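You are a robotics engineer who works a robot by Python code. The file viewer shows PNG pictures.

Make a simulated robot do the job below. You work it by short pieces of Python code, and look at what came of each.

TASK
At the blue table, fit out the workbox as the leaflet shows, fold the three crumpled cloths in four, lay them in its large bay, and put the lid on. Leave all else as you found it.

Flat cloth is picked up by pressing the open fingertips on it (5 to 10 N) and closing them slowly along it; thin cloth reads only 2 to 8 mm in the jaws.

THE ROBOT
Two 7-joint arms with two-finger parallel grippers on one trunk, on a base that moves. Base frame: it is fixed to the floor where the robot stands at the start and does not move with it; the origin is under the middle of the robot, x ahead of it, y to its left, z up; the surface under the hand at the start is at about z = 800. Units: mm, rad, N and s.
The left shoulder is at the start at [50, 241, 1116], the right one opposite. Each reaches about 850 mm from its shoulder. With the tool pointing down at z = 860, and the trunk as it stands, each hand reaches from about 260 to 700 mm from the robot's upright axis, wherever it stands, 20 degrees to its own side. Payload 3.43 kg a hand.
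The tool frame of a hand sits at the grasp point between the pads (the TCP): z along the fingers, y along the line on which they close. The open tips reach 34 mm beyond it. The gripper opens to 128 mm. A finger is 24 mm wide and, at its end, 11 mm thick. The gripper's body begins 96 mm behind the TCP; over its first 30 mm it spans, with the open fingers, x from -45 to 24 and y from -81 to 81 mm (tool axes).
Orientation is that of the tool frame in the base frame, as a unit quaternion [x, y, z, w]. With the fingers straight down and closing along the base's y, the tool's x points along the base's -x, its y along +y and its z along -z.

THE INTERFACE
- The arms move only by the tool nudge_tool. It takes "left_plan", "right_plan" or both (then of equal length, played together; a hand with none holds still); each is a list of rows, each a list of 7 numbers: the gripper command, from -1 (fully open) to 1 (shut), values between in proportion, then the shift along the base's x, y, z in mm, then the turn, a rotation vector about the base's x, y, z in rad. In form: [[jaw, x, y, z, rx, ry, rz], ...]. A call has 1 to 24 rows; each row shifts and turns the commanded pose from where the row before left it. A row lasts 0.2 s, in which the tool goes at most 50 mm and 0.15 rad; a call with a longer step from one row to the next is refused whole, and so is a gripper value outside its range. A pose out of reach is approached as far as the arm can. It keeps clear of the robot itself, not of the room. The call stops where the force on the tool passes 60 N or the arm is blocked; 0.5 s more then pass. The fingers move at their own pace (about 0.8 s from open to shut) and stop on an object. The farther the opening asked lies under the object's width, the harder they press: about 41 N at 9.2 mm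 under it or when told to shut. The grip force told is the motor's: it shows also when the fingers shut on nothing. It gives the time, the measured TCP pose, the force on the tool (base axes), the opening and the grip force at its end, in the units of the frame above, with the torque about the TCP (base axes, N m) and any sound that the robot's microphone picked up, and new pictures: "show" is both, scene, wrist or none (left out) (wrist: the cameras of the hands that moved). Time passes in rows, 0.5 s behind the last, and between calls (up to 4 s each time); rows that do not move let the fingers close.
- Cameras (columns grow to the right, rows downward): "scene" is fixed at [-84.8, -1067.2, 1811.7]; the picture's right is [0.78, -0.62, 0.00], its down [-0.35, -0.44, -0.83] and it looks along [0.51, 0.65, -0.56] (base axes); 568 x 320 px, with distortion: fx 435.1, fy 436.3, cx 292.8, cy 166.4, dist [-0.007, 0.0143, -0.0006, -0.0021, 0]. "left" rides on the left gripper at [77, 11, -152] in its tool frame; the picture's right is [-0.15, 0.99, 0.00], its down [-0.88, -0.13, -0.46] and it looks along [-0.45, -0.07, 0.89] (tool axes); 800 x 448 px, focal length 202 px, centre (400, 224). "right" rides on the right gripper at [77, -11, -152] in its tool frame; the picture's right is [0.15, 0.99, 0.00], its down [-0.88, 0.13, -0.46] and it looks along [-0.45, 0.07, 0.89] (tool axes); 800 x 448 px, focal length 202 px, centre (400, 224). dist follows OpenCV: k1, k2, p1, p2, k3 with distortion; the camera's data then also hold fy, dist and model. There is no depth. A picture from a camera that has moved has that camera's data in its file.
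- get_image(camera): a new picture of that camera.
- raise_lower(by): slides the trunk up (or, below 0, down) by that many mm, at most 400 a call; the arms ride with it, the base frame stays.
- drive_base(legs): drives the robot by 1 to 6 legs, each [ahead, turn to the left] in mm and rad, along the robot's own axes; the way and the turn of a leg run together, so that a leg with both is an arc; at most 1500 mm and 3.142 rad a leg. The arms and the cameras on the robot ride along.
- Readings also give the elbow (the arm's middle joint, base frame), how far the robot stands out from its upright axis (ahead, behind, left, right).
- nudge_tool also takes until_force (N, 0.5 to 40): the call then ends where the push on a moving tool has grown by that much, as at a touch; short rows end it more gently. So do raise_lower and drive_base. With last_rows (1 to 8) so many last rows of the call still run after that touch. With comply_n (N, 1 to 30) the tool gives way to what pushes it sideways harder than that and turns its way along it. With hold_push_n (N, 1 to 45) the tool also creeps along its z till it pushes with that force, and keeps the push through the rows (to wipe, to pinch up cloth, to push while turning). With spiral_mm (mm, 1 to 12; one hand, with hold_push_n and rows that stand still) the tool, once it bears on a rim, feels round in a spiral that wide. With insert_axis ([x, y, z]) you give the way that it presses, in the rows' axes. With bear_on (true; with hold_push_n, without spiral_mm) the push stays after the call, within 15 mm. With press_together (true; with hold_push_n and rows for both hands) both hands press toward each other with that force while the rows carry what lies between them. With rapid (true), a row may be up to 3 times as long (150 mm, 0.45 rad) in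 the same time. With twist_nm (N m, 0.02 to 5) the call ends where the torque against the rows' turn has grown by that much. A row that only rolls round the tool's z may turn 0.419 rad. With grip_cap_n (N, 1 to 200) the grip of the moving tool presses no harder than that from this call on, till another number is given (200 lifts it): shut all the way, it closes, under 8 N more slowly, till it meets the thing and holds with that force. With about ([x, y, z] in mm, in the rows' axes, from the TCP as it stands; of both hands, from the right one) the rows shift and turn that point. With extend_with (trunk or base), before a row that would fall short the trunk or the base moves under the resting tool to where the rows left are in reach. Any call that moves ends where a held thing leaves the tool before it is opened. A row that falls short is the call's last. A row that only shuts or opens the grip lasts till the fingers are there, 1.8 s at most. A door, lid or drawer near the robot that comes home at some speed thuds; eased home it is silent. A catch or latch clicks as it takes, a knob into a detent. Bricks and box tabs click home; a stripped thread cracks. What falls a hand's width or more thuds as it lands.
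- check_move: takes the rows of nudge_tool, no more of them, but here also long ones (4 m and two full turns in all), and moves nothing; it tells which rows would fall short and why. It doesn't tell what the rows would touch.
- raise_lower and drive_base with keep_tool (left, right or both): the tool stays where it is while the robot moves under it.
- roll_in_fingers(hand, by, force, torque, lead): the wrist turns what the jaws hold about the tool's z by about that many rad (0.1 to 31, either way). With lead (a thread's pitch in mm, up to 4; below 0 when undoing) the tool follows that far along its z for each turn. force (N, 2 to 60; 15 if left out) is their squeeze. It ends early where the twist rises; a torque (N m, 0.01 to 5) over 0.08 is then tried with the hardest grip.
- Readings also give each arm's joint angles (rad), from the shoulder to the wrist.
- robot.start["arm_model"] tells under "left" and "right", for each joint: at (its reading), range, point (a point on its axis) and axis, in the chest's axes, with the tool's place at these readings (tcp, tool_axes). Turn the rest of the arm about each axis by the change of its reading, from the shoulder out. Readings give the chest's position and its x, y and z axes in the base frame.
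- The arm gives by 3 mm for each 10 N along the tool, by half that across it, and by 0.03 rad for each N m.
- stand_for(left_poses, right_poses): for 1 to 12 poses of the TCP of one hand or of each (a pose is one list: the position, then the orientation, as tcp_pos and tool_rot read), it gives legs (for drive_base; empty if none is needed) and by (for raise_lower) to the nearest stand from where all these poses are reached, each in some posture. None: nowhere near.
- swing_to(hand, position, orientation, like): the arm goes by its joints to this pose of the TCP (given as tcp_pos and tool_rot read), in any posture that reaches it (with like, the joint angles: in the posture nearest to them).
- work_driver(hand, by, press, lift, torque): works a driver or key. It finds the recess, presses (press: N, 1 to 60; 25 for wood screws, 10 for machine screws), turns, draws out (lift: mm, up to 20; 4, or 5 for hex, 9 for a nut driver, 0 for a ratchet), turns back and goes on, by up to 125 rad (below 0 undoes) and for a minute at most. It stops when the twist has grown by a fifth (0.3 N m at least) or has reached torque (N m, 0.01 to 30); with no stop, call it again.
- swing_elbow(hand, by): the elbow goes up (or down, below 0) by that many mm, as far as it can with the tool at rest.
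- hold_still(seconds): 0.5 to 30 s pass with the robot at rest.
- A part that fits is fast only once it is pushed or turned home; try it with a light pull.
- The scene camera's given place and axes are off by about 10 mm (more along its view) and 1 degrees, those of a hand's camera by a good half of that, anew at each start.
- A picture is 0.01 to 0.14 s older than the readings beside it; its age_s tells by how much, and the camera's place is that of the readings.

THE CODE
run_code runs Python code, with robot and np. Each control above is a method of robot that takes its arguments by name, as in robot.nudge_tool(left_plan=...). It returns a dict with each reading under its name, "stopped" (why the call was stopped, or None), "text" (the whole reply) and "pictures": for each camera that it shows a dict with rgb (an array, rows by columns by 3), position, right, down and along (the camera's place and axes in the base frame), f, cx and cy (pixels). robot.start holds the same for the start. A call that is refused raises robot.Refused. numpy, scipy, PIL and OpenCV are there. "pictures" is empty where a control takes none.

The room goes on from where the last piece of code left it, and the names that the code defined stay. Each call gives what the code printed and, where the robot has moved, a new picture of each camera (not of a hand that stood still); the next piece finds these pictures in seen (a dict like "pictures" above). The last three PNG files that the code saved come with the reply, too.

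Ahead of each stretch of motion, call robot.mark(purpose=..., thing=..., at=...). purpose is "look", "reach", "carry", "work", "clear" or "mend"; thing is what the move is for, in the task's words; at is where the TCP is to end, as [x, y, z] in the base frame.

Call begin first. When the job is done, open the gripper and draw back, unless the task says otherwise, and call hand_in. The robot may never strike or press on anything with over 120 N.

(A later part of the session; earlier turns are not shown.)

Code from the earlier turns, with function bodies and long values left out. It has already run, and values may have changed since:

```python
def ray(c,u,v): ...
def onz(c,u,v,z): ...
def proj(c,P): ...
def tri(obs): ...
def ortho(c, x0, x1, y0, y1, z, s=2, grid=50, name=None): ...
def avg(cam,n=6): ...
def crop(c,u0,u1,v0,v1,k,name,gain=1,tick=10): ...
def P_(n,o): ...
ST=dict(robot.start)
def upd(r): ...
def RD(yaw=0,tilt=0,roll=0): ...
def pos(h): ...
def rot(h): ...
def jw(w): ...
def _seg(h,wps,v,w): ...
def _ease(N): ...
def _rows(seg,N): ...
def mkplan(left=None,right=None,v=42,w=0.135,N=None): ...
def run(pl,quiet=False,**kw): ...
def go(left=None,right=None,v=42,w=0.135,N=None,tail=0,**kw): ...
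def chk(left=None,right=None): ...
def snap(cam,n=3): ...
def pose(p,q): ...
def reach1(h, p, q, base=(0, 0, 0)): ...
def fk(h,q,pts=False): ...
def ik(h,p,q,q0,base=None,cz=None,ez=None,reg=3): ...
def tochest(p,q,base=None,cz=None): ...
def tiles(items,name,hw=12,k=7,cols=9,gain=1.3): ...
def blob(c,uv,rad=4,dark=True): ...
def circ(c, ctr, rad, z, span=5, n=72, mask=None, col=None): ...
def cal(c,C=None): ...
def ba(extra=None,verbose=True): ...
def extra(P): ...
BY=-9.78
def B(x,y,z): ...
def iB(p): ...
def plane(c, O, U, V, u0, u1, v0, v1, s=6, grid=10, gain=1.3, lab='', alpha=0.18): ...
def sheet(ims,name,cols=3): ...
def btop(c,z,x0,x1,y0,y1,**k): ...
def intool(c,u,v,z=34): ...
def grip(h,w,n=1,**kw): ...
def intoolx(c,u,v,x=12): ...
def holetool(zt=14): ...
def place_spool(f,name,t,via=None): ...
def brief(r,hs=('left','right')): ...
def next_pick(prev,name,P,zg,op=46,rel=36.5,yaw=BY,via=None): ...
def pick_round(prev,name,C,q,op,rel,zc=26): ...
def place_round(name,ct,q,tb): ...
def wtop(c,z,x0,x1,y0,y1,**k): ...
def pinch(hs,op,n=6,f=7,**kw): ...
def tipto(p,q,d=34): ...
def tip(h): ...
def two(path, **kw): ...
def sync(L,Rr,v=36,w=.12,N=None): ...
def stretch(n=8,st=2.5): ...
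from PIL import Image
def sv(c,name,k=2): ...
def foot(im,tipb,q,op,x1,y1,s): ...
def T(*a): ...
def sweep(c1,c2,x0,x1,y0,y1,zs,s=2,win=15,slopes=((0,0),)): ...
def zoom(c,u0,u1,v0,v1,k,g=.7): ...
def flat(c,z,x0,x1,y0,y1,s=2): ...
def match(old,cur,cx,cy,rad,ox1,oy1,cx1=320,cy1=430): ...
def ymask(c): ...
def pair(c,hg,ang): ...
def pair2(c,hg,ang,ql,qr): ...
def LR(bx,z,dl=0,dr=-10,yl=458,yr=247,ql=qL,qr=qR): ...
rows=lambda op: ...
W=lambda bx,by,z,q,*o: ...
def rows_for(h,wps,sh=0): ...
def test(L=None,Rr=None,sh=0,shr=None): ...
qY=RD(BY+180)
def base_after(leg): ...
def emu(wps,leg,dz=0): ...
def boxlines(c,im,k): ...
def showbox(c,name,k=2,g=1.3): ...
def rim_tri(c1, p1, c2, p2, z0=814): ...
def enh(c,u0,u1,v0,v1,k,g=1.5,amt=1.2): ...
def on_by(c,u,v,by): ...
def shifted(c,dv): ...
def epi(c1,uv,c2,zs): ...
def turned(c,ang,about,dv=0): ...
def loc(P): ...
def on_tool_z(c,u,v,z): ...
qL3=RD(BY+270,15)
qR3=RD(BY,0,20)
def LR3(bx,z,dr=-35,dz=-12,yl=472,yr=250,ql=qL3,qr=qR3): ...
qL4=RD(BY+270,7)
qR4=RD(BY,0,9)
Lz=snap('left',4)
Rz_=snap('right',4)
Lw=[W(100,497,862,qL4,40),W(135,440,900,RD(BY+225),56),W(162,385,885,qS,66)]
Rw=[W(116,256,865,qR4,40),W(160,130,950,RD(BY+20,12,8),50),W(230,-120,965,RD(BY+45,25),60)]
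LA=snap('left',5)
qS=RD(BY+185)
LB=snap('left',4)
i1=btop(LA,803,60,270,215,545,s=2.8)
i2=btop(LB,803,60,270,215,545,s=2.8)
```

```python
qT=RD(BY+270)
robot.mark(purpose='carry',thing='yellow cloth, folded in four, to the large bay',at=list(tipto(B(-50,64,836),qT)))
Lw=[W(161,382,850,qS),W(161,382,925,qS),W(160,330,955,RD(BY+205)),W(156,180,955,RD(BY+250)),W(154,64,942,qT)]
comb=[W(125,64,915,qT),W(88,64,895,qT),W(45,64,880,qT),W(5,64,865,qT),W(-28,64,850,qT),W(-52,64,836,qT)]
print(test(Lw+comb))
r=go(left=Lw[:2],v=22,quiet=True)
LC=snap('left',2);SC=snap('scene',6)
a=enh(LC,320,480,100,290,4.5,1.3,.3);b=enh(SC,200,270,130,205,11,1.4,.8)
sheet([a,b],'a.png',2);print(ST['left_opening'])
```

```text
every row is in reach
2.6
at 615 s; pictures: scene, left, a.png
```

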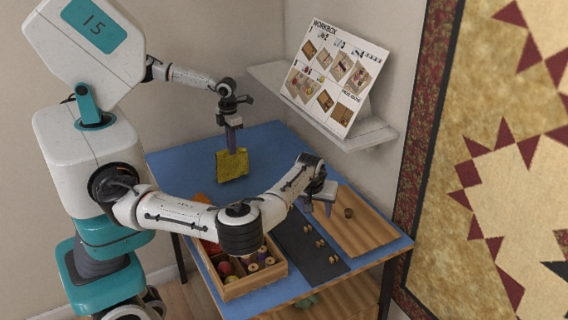

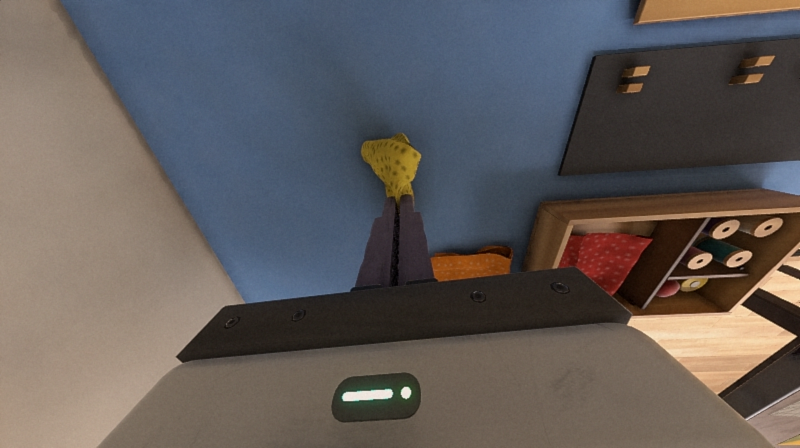

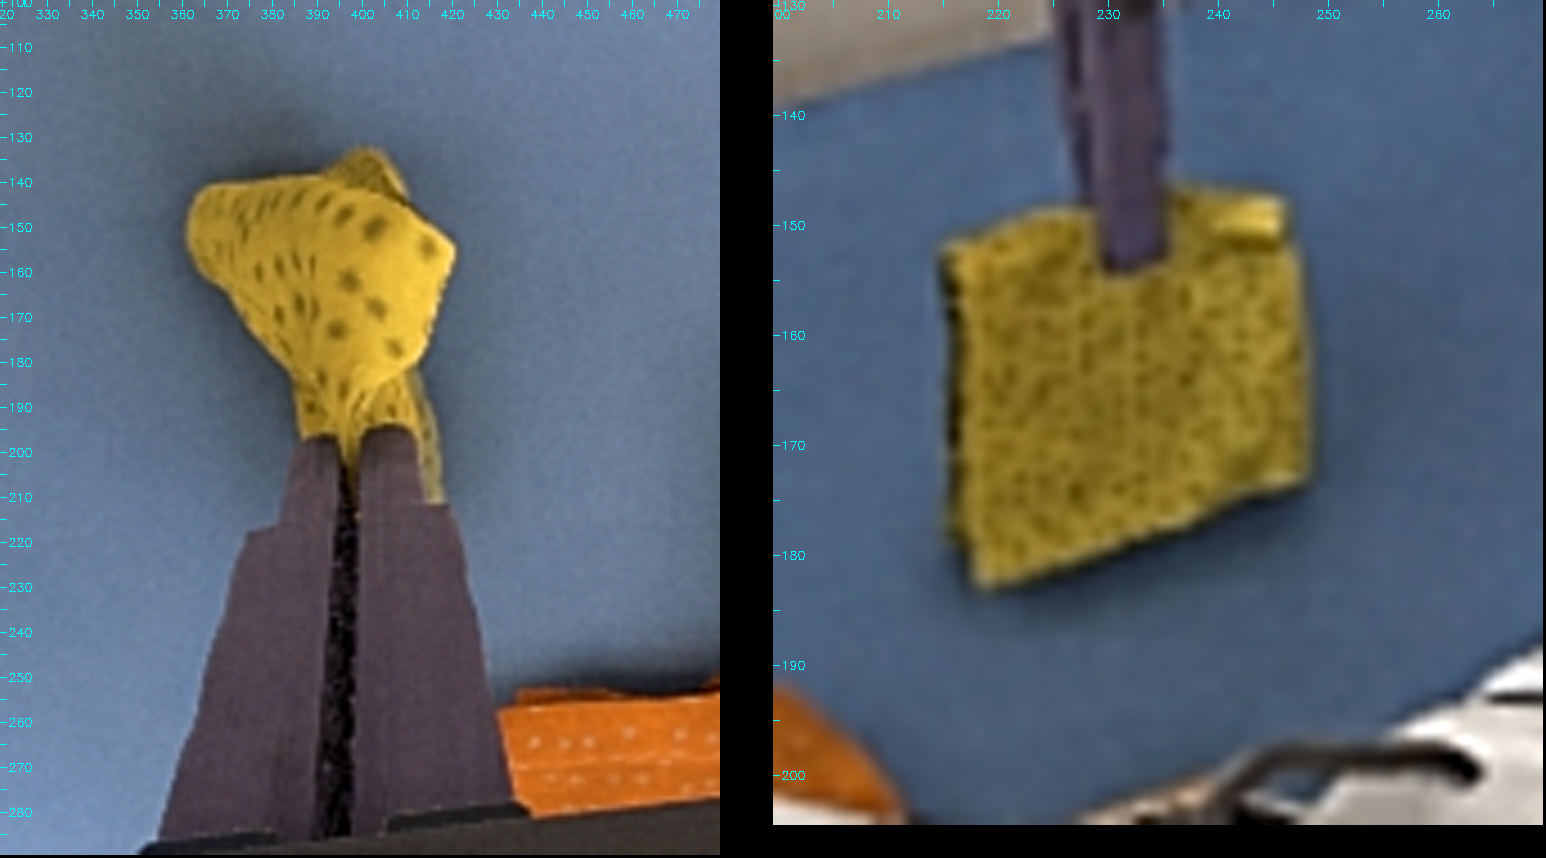

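```python
comb=[W(125,64,914,qT),W(88,64,894,qT),W(48,64,878,qT),W(12,64,862,qT),W(-16,64,847,qT),W(-38,64,834,qT)]
r=go(left=Lw[2:],v=28,w=.11,quiet=True)
print(iB(tip('left')),r['stopped'])
r=go(left=comb,v=18)
LD=snap('left',5);SD=snap('scene',8);RD_=snap('right',6)
ims=[btop(c,820,-110,110,-45,175,s=3,gain=1.8) for c in(LD,SD,RD_)]
sheet(ims,'c.png',3)
```

```text
[153.9  63.3 941.7] None
left [ 355.8 -109.4  869. ] ytr [-100.    -0.2   -0. ] F [ 1.3  0.2 -1. ] open 2.6 grip 20.8 elb [ 352.  173. 1004.]
t 623.5 stopped:
at 623 s; pictures: scene, left, c.png
```

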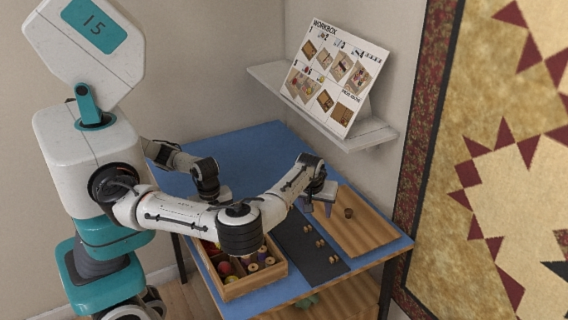

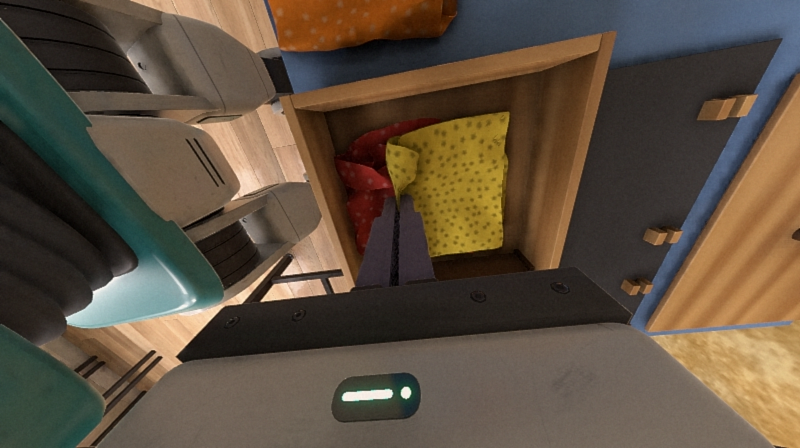

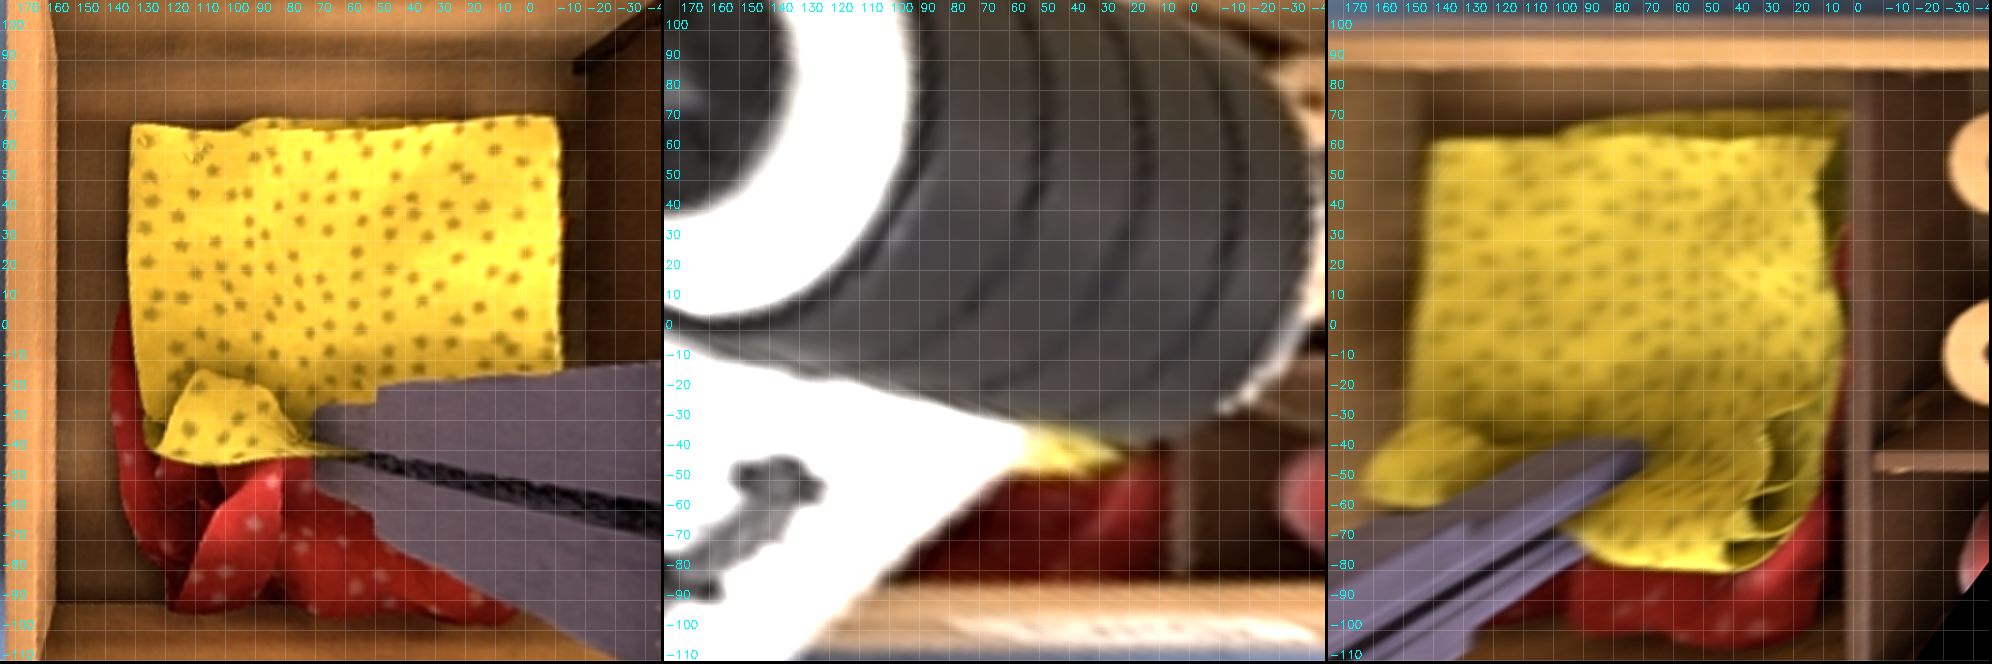

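```python
robot.mark(purpose='clear',thing='yellow cloth',at=list(tipto(B(-40,70,905),RD(BY+255))))
r=go(left=[W(-47,64,835,qT,34)],N=3,quiet=True)
r=go(left=[W(-47,64,880,qT,34),W(-40,70,905,RD(BY+255),40)],v=26)
LE=snap('left',5);SE=snap('scene',8);RE=snap('right',6)
ims=[btop(c,825,-110,110,-45,175,s=4,gain=1.6) for c in(LE,RE)]
sheet(ims,'c.png',2)
crop(RE,540,780,20,220,5,'a.png',1.5,0)
```

```text
left [ 347.5 -109.3  877.7] ytr [-99.9   0.3  -0.1] F [-1.5  2.3 -2.6] open 33.7 grip 0.1 elb [345. 169. 998.]
t 625.0 stopped:  ['left hand out of reach, approached as far as the arm can: row 1 (row 1: joint 6, 7 at its end (1 is at the shoulder); short by 5.0 mm and 0.0 rad)']
at 625 s; pictures: scene, left, c.png, a.png
```

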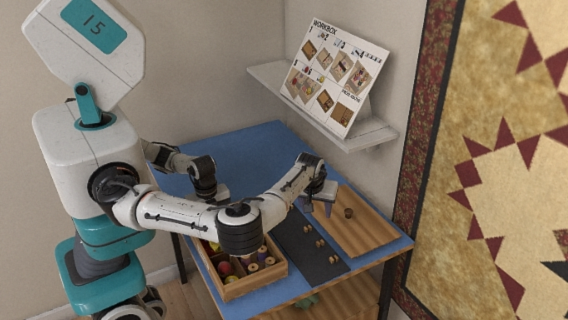

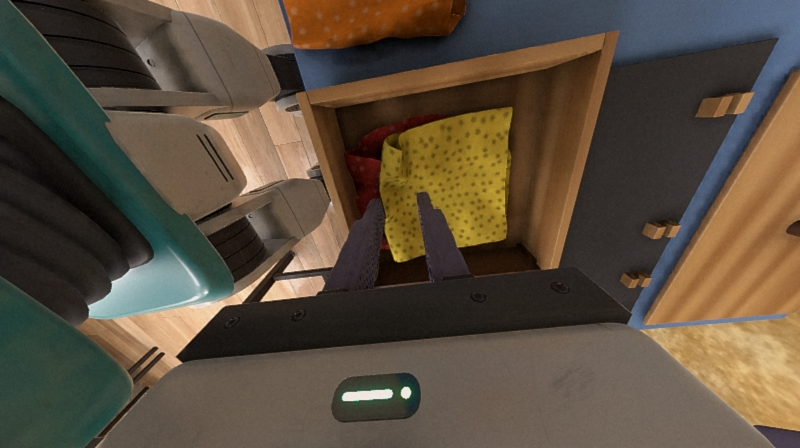

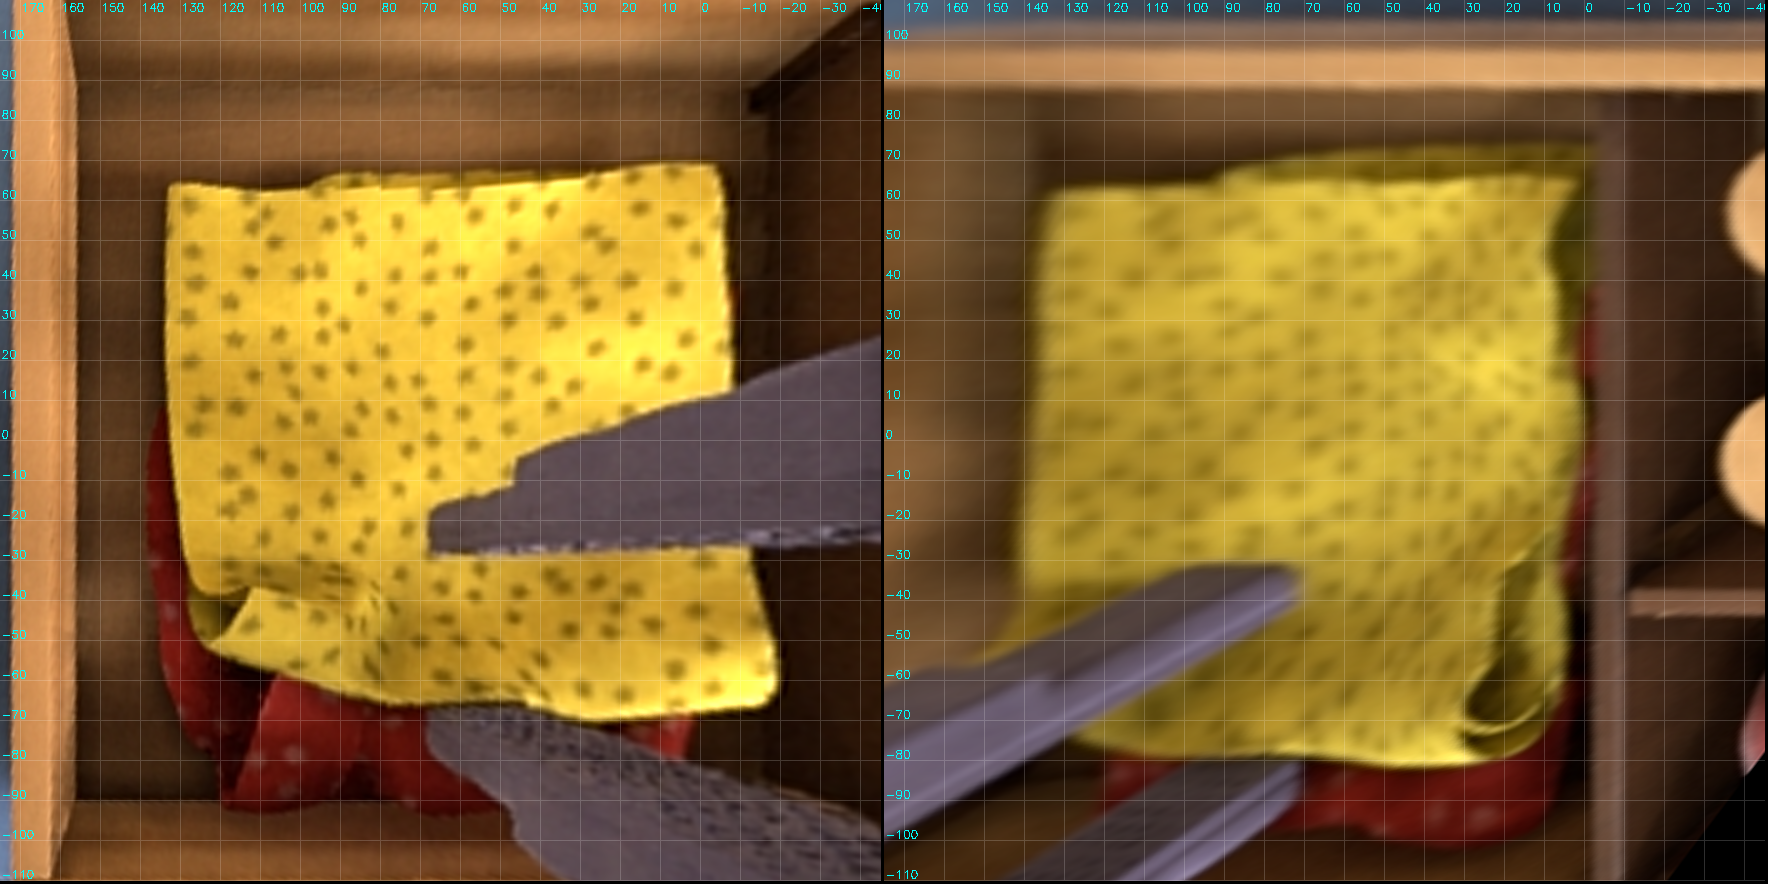

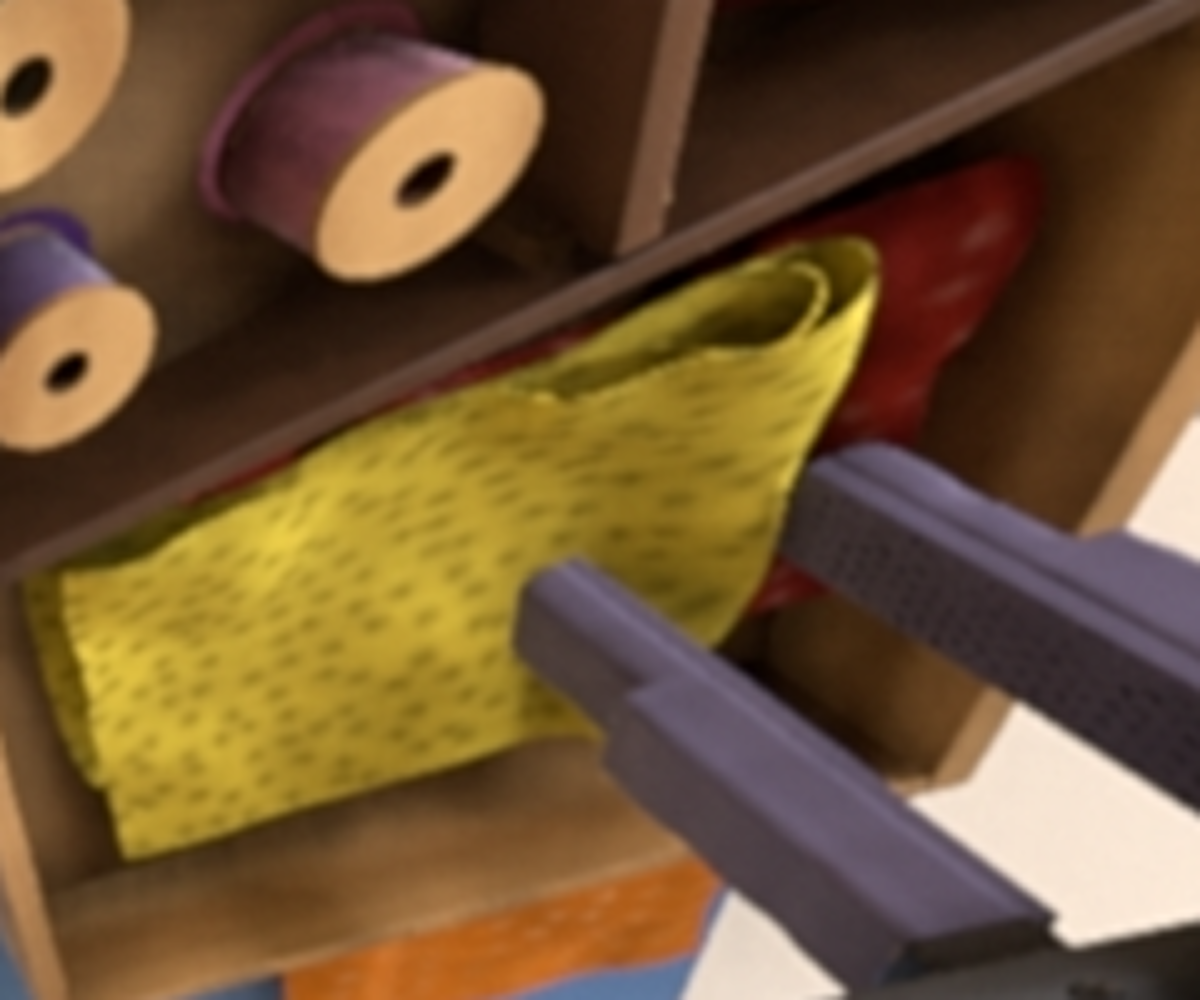

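```python
print(ST['left_joint angles'],[ (j['range']) for j in robot.start['arm_model']['left']['joints']] if 'joints' in robot.start['arm_model']['left'] else robot.start['arm_model']['left'].keys())
for wp in([W(-46,64,860,RD(BY+258)),W(-44,66,885,RD(BY+245)),W(-40,80,905,RD(BY+215))],
          [W(-46,64,860,RD(BY+265,5)),W(-44,66,885,RD(BY+250,8)),W(-40,80,905,RD(BY+215))],
          [W(-46,64,860,RD(BY+265,-5)),W(-44,66,885,RD(BY+250,-8)),W(-40,80,905,RD(BY+215))]):
    print(robot.check_move(**mkplan(left=wp,v=20,w=.1))['text'][:300])
```

```text
[0.794, -0.108, -1.225, 1.745, -2.342, 2.009, 3.011] dict_keys(['at', 'range', 'point', 'axis', 'slides', 'tcp', 'tool_axes'])
every row is in reach
every row is in reach
left hand would fall short: row 2 (row 2: joint 6, 7 at its end (1 is at the shoulder); short by 11.0 mm and 0.07 rad; another posture of the arm reaches the last pose; with extend_with the robot looks for a place from which the rows are in reach)
at 625 s; pictures: scene
```

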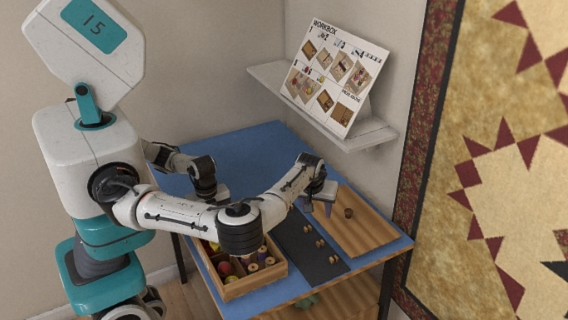

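```python
wp=[W(-46,64,860,RD(BY+258)),W(-44,66,885,RD(BY+245)),W(-35,75,900,RD(BY+205),50)]
r=go(left=wp,v=20,w=.1)
LE=snap('left',5);SE=snap('scene',8);RE=snap('right',6)
ims=[btop(c,835,-110,110,-45,175,s=4,gain=1.6) for c in(LE,RE)]
sheet(ims,'c.png',2)
crop(RE,540,780,20,220,5,'a.png',1.5,10)
def hmap(c1,c2,x0,x1,y0,y1,zs=(810,880),win=16,thr=.6,z0=810):
    xs,ys,Z,bq=sweep(c1,c2,x0-10,x1+10,y0-10,y1+10,zs,s=1.5,win=win,slopes=((0,0),(0,.3),(0,-.3),(.3,0),(-.3,0)))
    print('    ',' '.join('%3d'%y for y in range(y1,y0-1,-10)))
    for x in range(x1,x0-1,-10):
        i=np.argmin(abs(xs-x))
        print('%4d'%x,' '.join(('%3d'%(Z[i,np.argmin(abs(ys-y))]-z0) if bq[i,np.argmin(abs(ys-y))]>thr else '  .') for y in range(y1,y0-1,-10)))
hmap(LE,RE,-80,70,0,130)
```

```text
left [360.4 -99.9 933.7] ytr [-164.6   -0.    -0.1] F [ 0.8  0.7 -1.6] open 49.5 grip 0.0 elb [ 422.  191. 1124.]
t 628.2 stopped:  
     130 120 110 100  90  80  70  60  50  40  30  20  10   0
  70  13  13  12  13  13  10   9   9  11  12  13   .   .   .
  60  15  16  13  13  12  12  10  11  14  17  18  23  22  21
  50  15  15  14  13  12  10   8   8  10   .  15  19  24  23
  40  16  16  15   .  11   8   7   .   .   .   .  19  24  23
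  30  16  16  15  13  10   8   6   .   .   .   .  20  24  24
  20  15  16  15  13  11   8   7   7   .   .   .   .  23  23
  10  16  17  17   .  12  10   .   7   .   .   .   .   .  21
   0  17  18  18   .  14   .   9   8   .   .  13  17   .  23
 -10  20  20  20  19  17  14  10   8   8  10  13   .   .  25
 -20  22  22  21  20  17  14  11   8   8   .   .   .   .  25
 -30  23  23  22  20  17  13   .   9   .   .   .   .   .  25
 -40  26  25   .  22   .   .  11  10   .   .   .   .   .  25
 -50   .   .  34  33  24   .  14  14   .   .   .   .   .   .
 -60   .   .  36  33  27  23  24  25  24  27   .   .   .   .
 -70   .   .   .   .  26  25  26  26  27  27  30   .   .   .
 -80   .   .   .   .   .  23  25  23  27  27  31   .   .   .
at 628 s; pictures: scene, left, c.png, a.png
```

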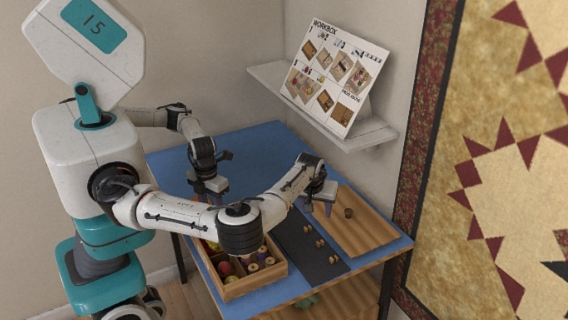

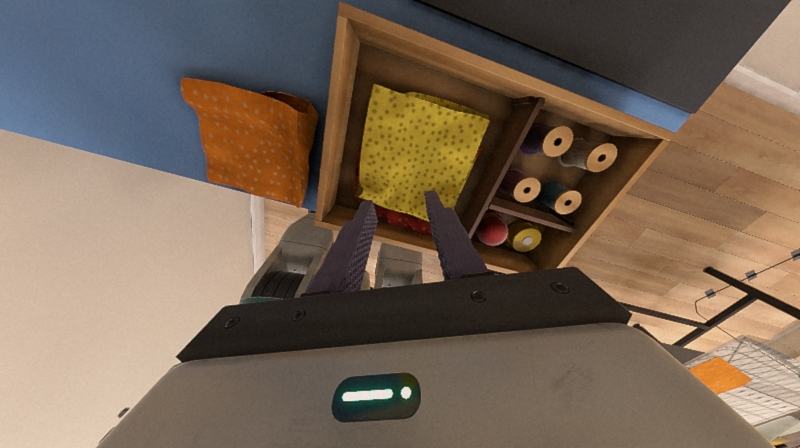

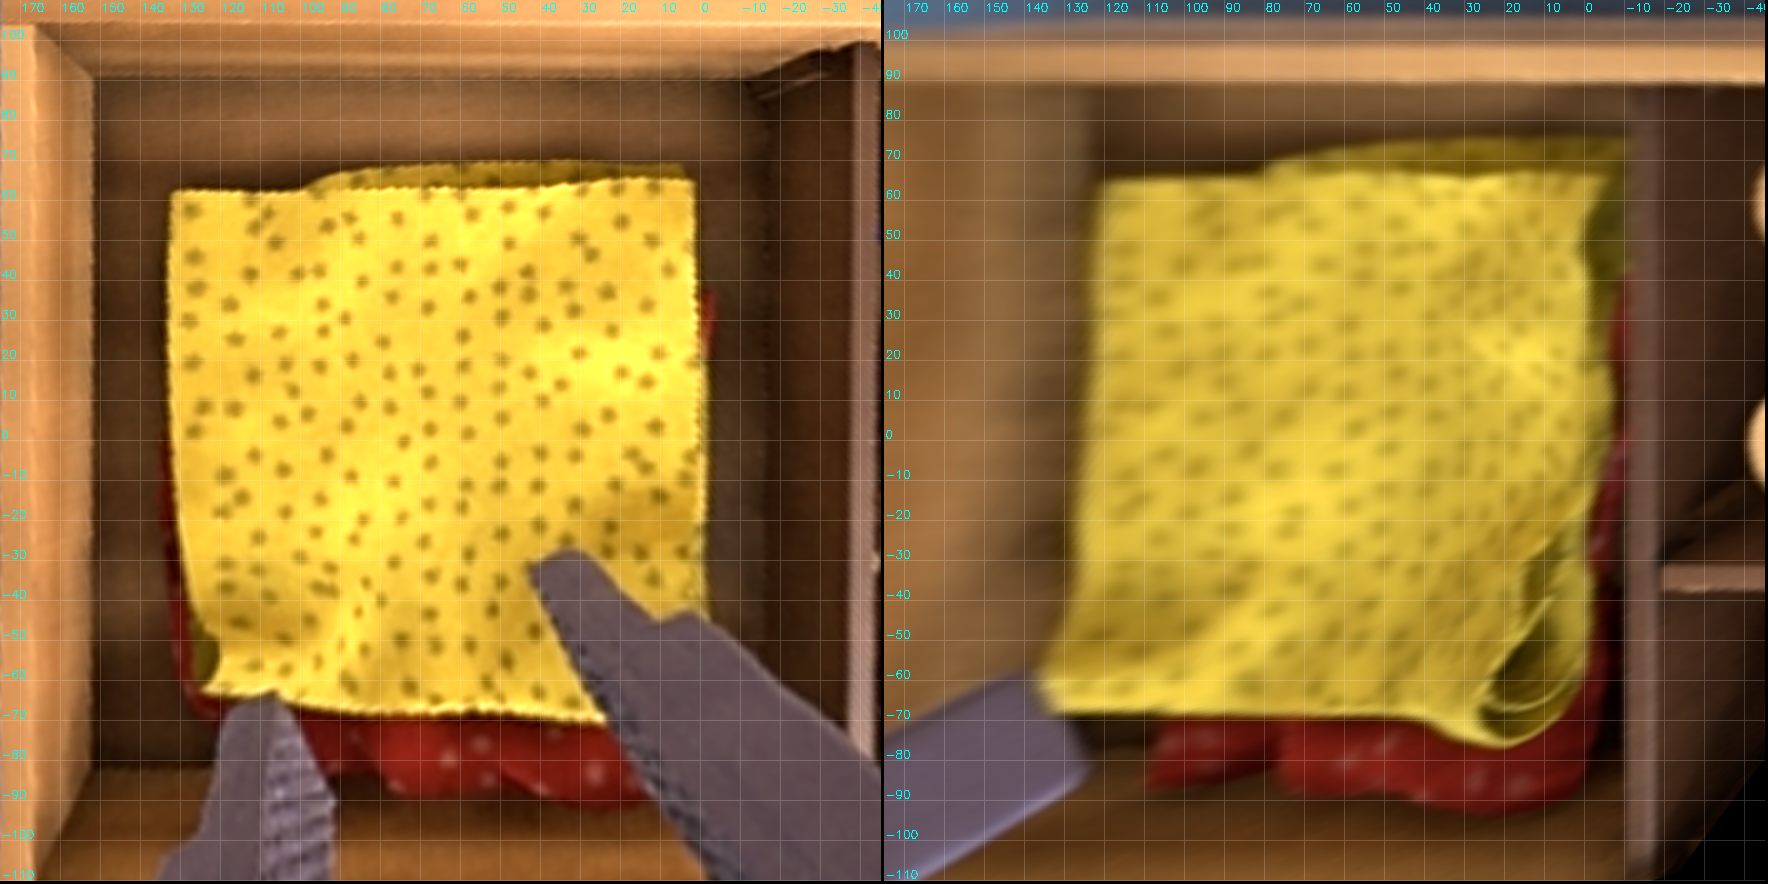

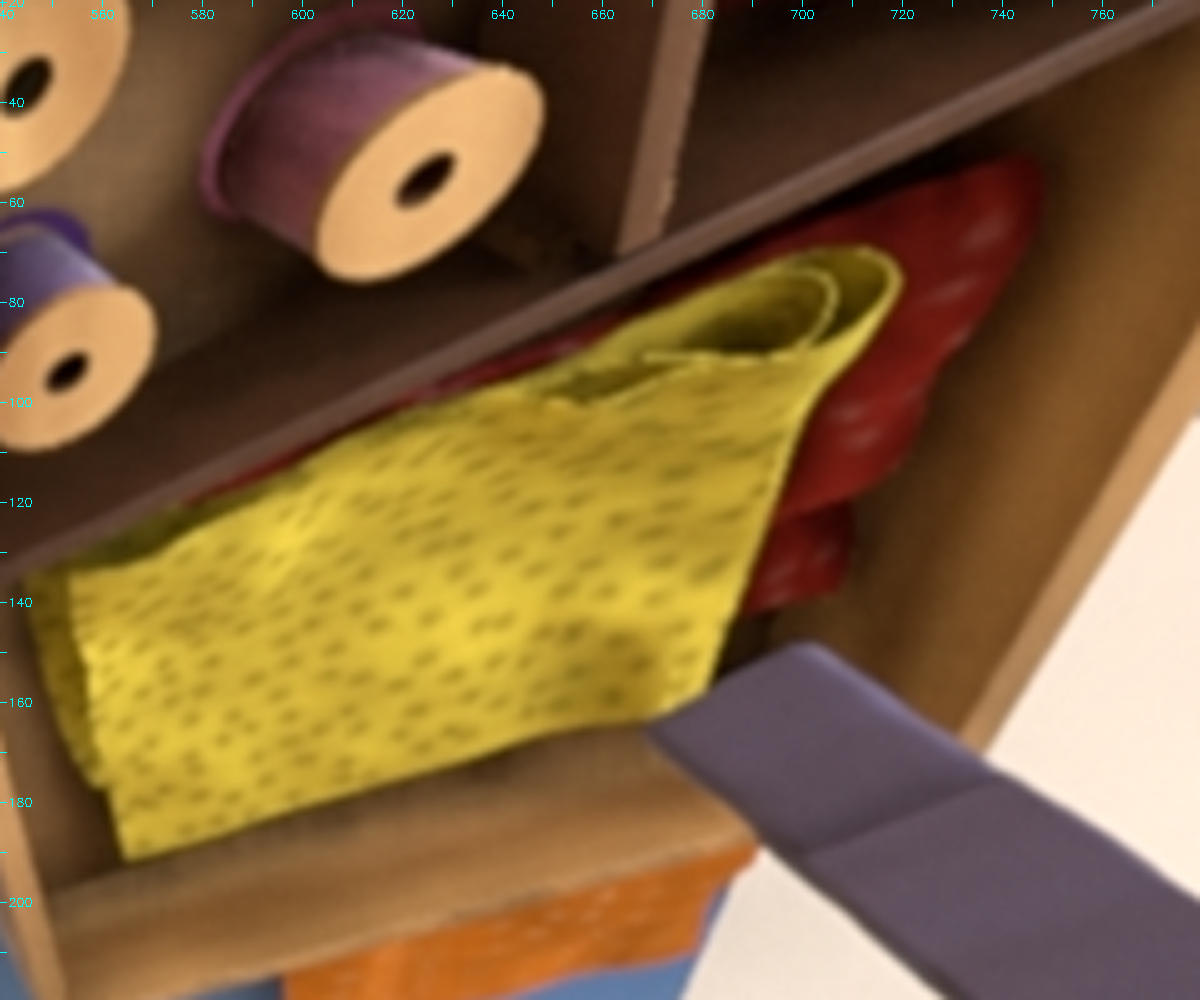

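```python
robot.mark(purpose='work',thing='yellow cloth, pat its fold flat',at=list(tipto(B(-54,61,818),qY)))
wp=[W(-52,61,878,qY,86),W(-54,61,832,qY,86)]
print(test(wp+[W(-54,61,814,qY,86),W(-52,61,890,qY,70),W(-44,215,900,qY,60),W(-44,215,805,qY,60)]))
r=go(left=wp,v=20,w=.12,quiet=True)
r=go(left=[W(-54,61,815,qY,86)],N=4,until_force=6)
print(iB(tip('left')))
robot.mark(purpose='reach',thing='orange cloth, folded edge',at=list(tipto(B(-44,212,805),qY)))
r=go(left=[W(-53,61,885,qY,86),W(-40,130,905,qY,70)],v=30)
LF=snap('left',5);RF=snap('right',6)
ims=[btop(c,825,-130,110,-45,360,s=2.4,gain=1.5) for c in(LF,RF)]
sheet(ims,'c.png',2)
crop(RF,540,780,20,220,5,'a.png',1.5,10)
```

```text
every row is in reach
left [ 339.1 -109.9  849.8] ytr [170.2  -0.2  -0.2] F [1.1 0.2 2.6] open 85.5 grip 0.4 elb [ 410.  181. 1094.]
t 631.4 stopped:  
[-54.   61.6 815.8]
left [364.7 -44.7 938.4] ytr [170.1  -0.    0.5] F [-0.4  1.7 -0.7] open 69.6 grip 0.1 elb [ 429.  248. 1135.]
t 633.3 stopped:
at 633 s; pictures: scene, left, c.png, a.png
```

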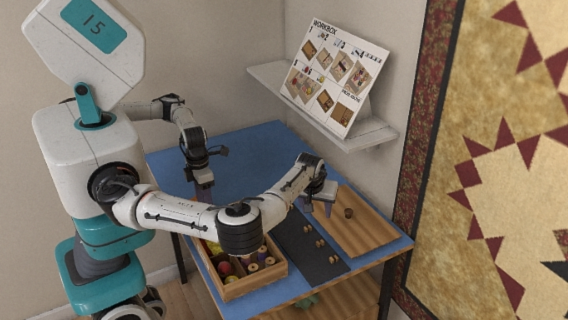

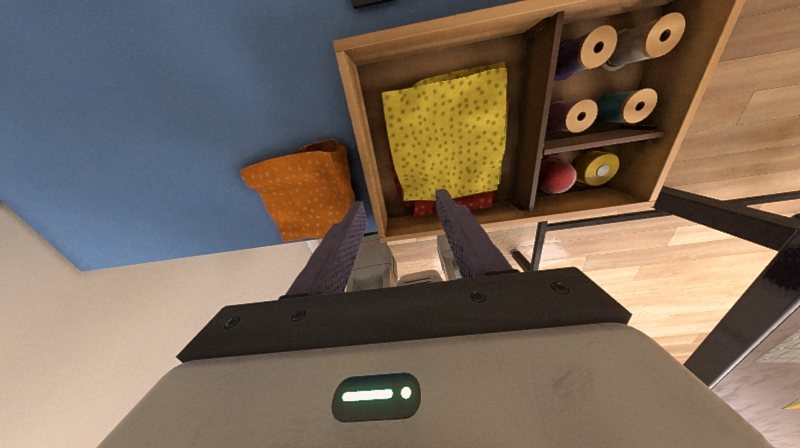

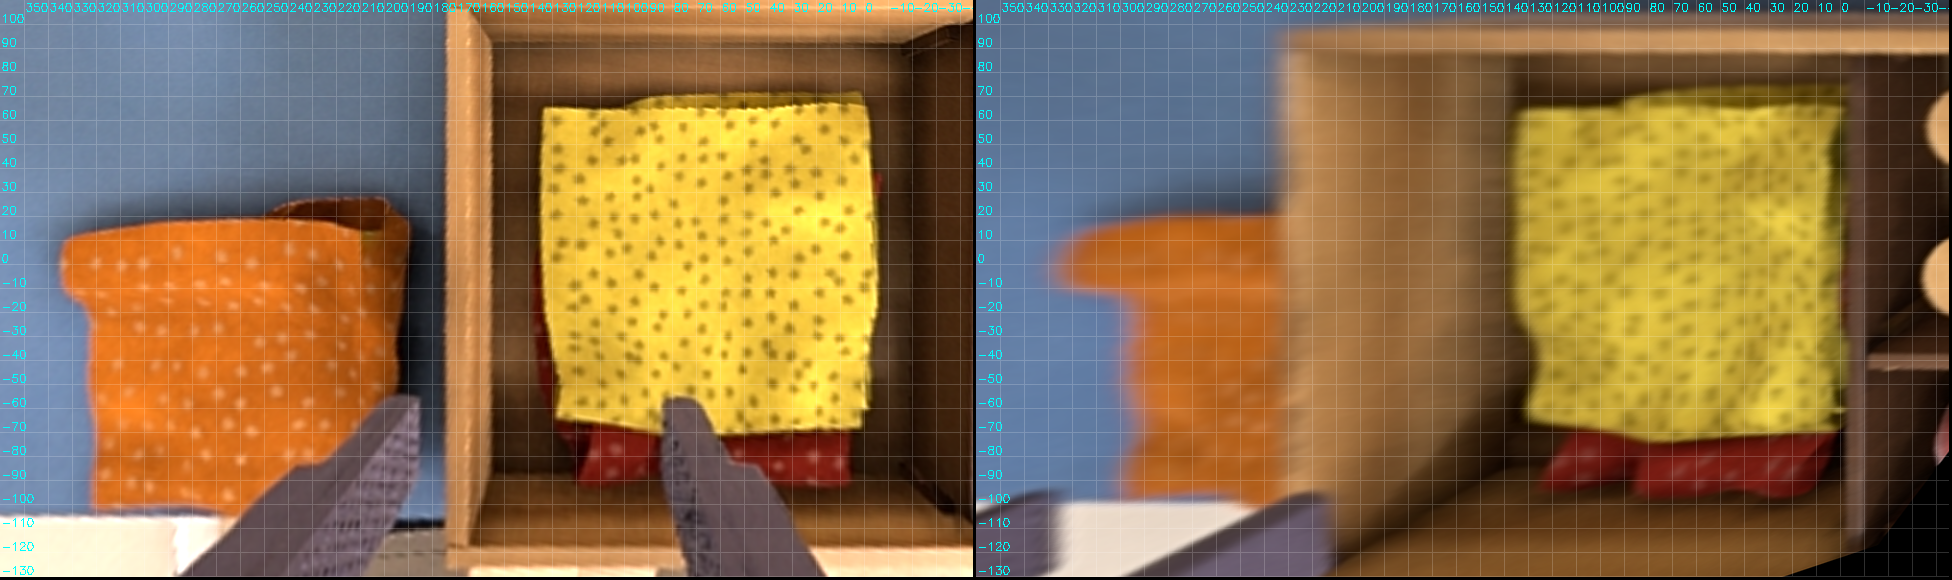

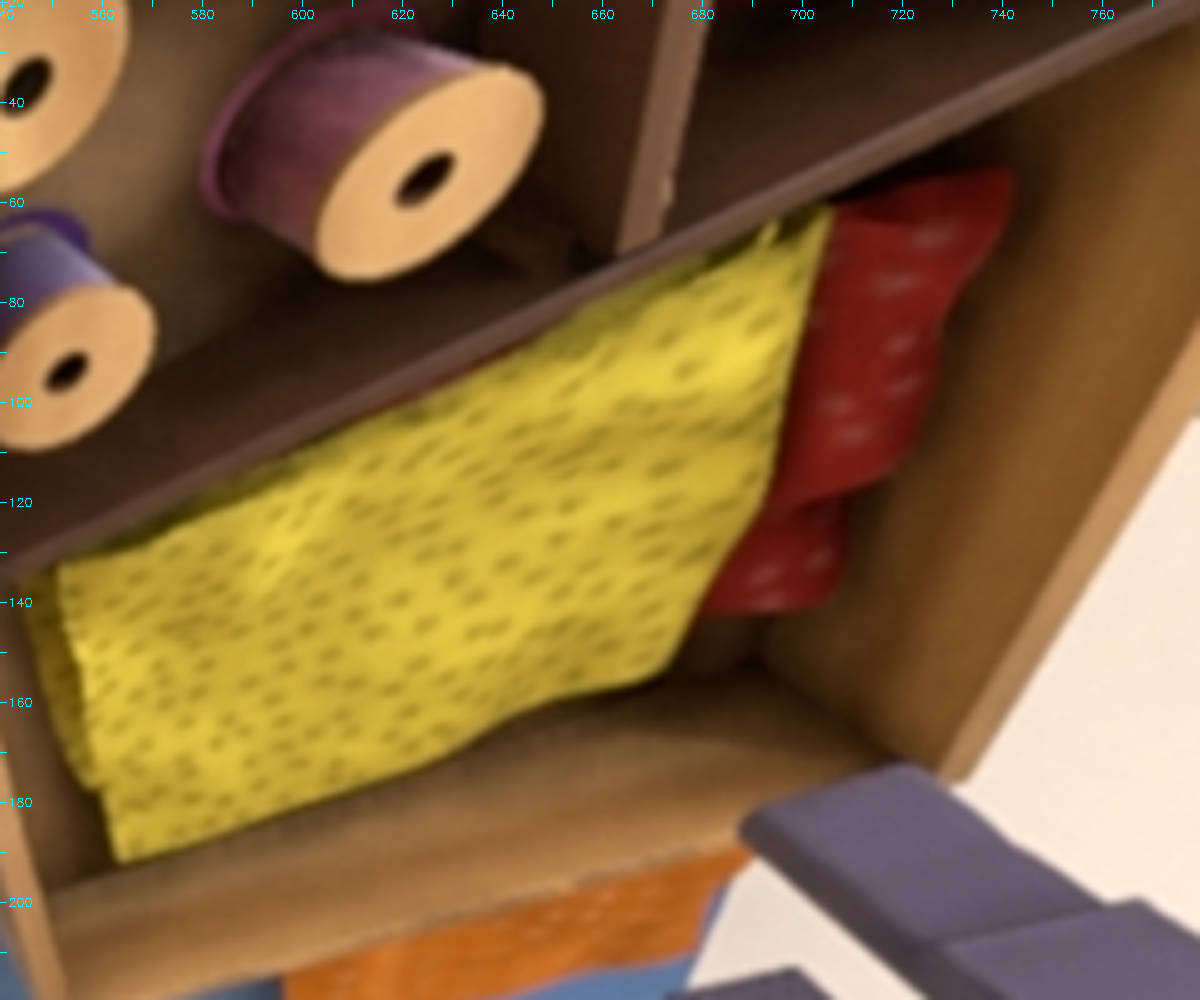

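```python
r=go(left=[W(-44,205,895,qY,50),W(-44,214,880,qY,46)],v=30)
LG=snap('left',6)
ims=[btop(c,808,-130,50,150,360,s=4.4,gain=1.5) for c in(LG,LF)]
sheet(ims,'c.png',2)
crop(LG,260,480,90,290,5,'a.png',1.5,10)
hmap(LG,LF,-100,20,190,330,zs=(799,850),z0=800,thr=.5)
```

```text
left [375.1  38.5 913.8] ytr [170.1   0.1  -0.2] F [0.9 1.7 0.5] open 45.5 grip 0.0 elb [ 411.  335. 1127.]
t 634.5 stopped:  
     330 320 310 300 290 280 270 260 250 240 230 220 210 200 190
  20  14  18   9  15  24  23  34  50  50   2  13  19  18  11   6
  10  15  16  13  15  19  20  22  21  18  15  15  21  26  10   6
   0  16  18  18  18  19  19  21  21  20  19  18  23  14  10   7
 -10  15  16  17  17  17  17  17  17  18  18  18  21  15  10  10
 -20  10   8  10  11  11  11  12  12  14  15  16  19  18  13  12
 -30   4   4   5   6   7   8   9  10  11  11  13  16  21  17  13
 -40   4   4   5   7   8  10   9   9   9   9   9  13  16  17  13
 -50   5   5   5   7  10  11   .   .   .   6   8  12  15  16  13
 -60   4   5   6   9  12   .   .   .   .  12   9  11   .   .   .
 -70   2   4   7   8   .   .   .   .   .   8   9   .   .   .   .
 -80   2   3   5   .   .   .   .   .   .   .   .   .   .   .   .
 -90   4   4   .   .   .   .   .   .   .   .   .   .   .   .   .
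-100   6  18   .   .   .   .   .   .   .   .   .   .   .   .   .
at 635 s; pictures: scene, left, c.png, a.png
```

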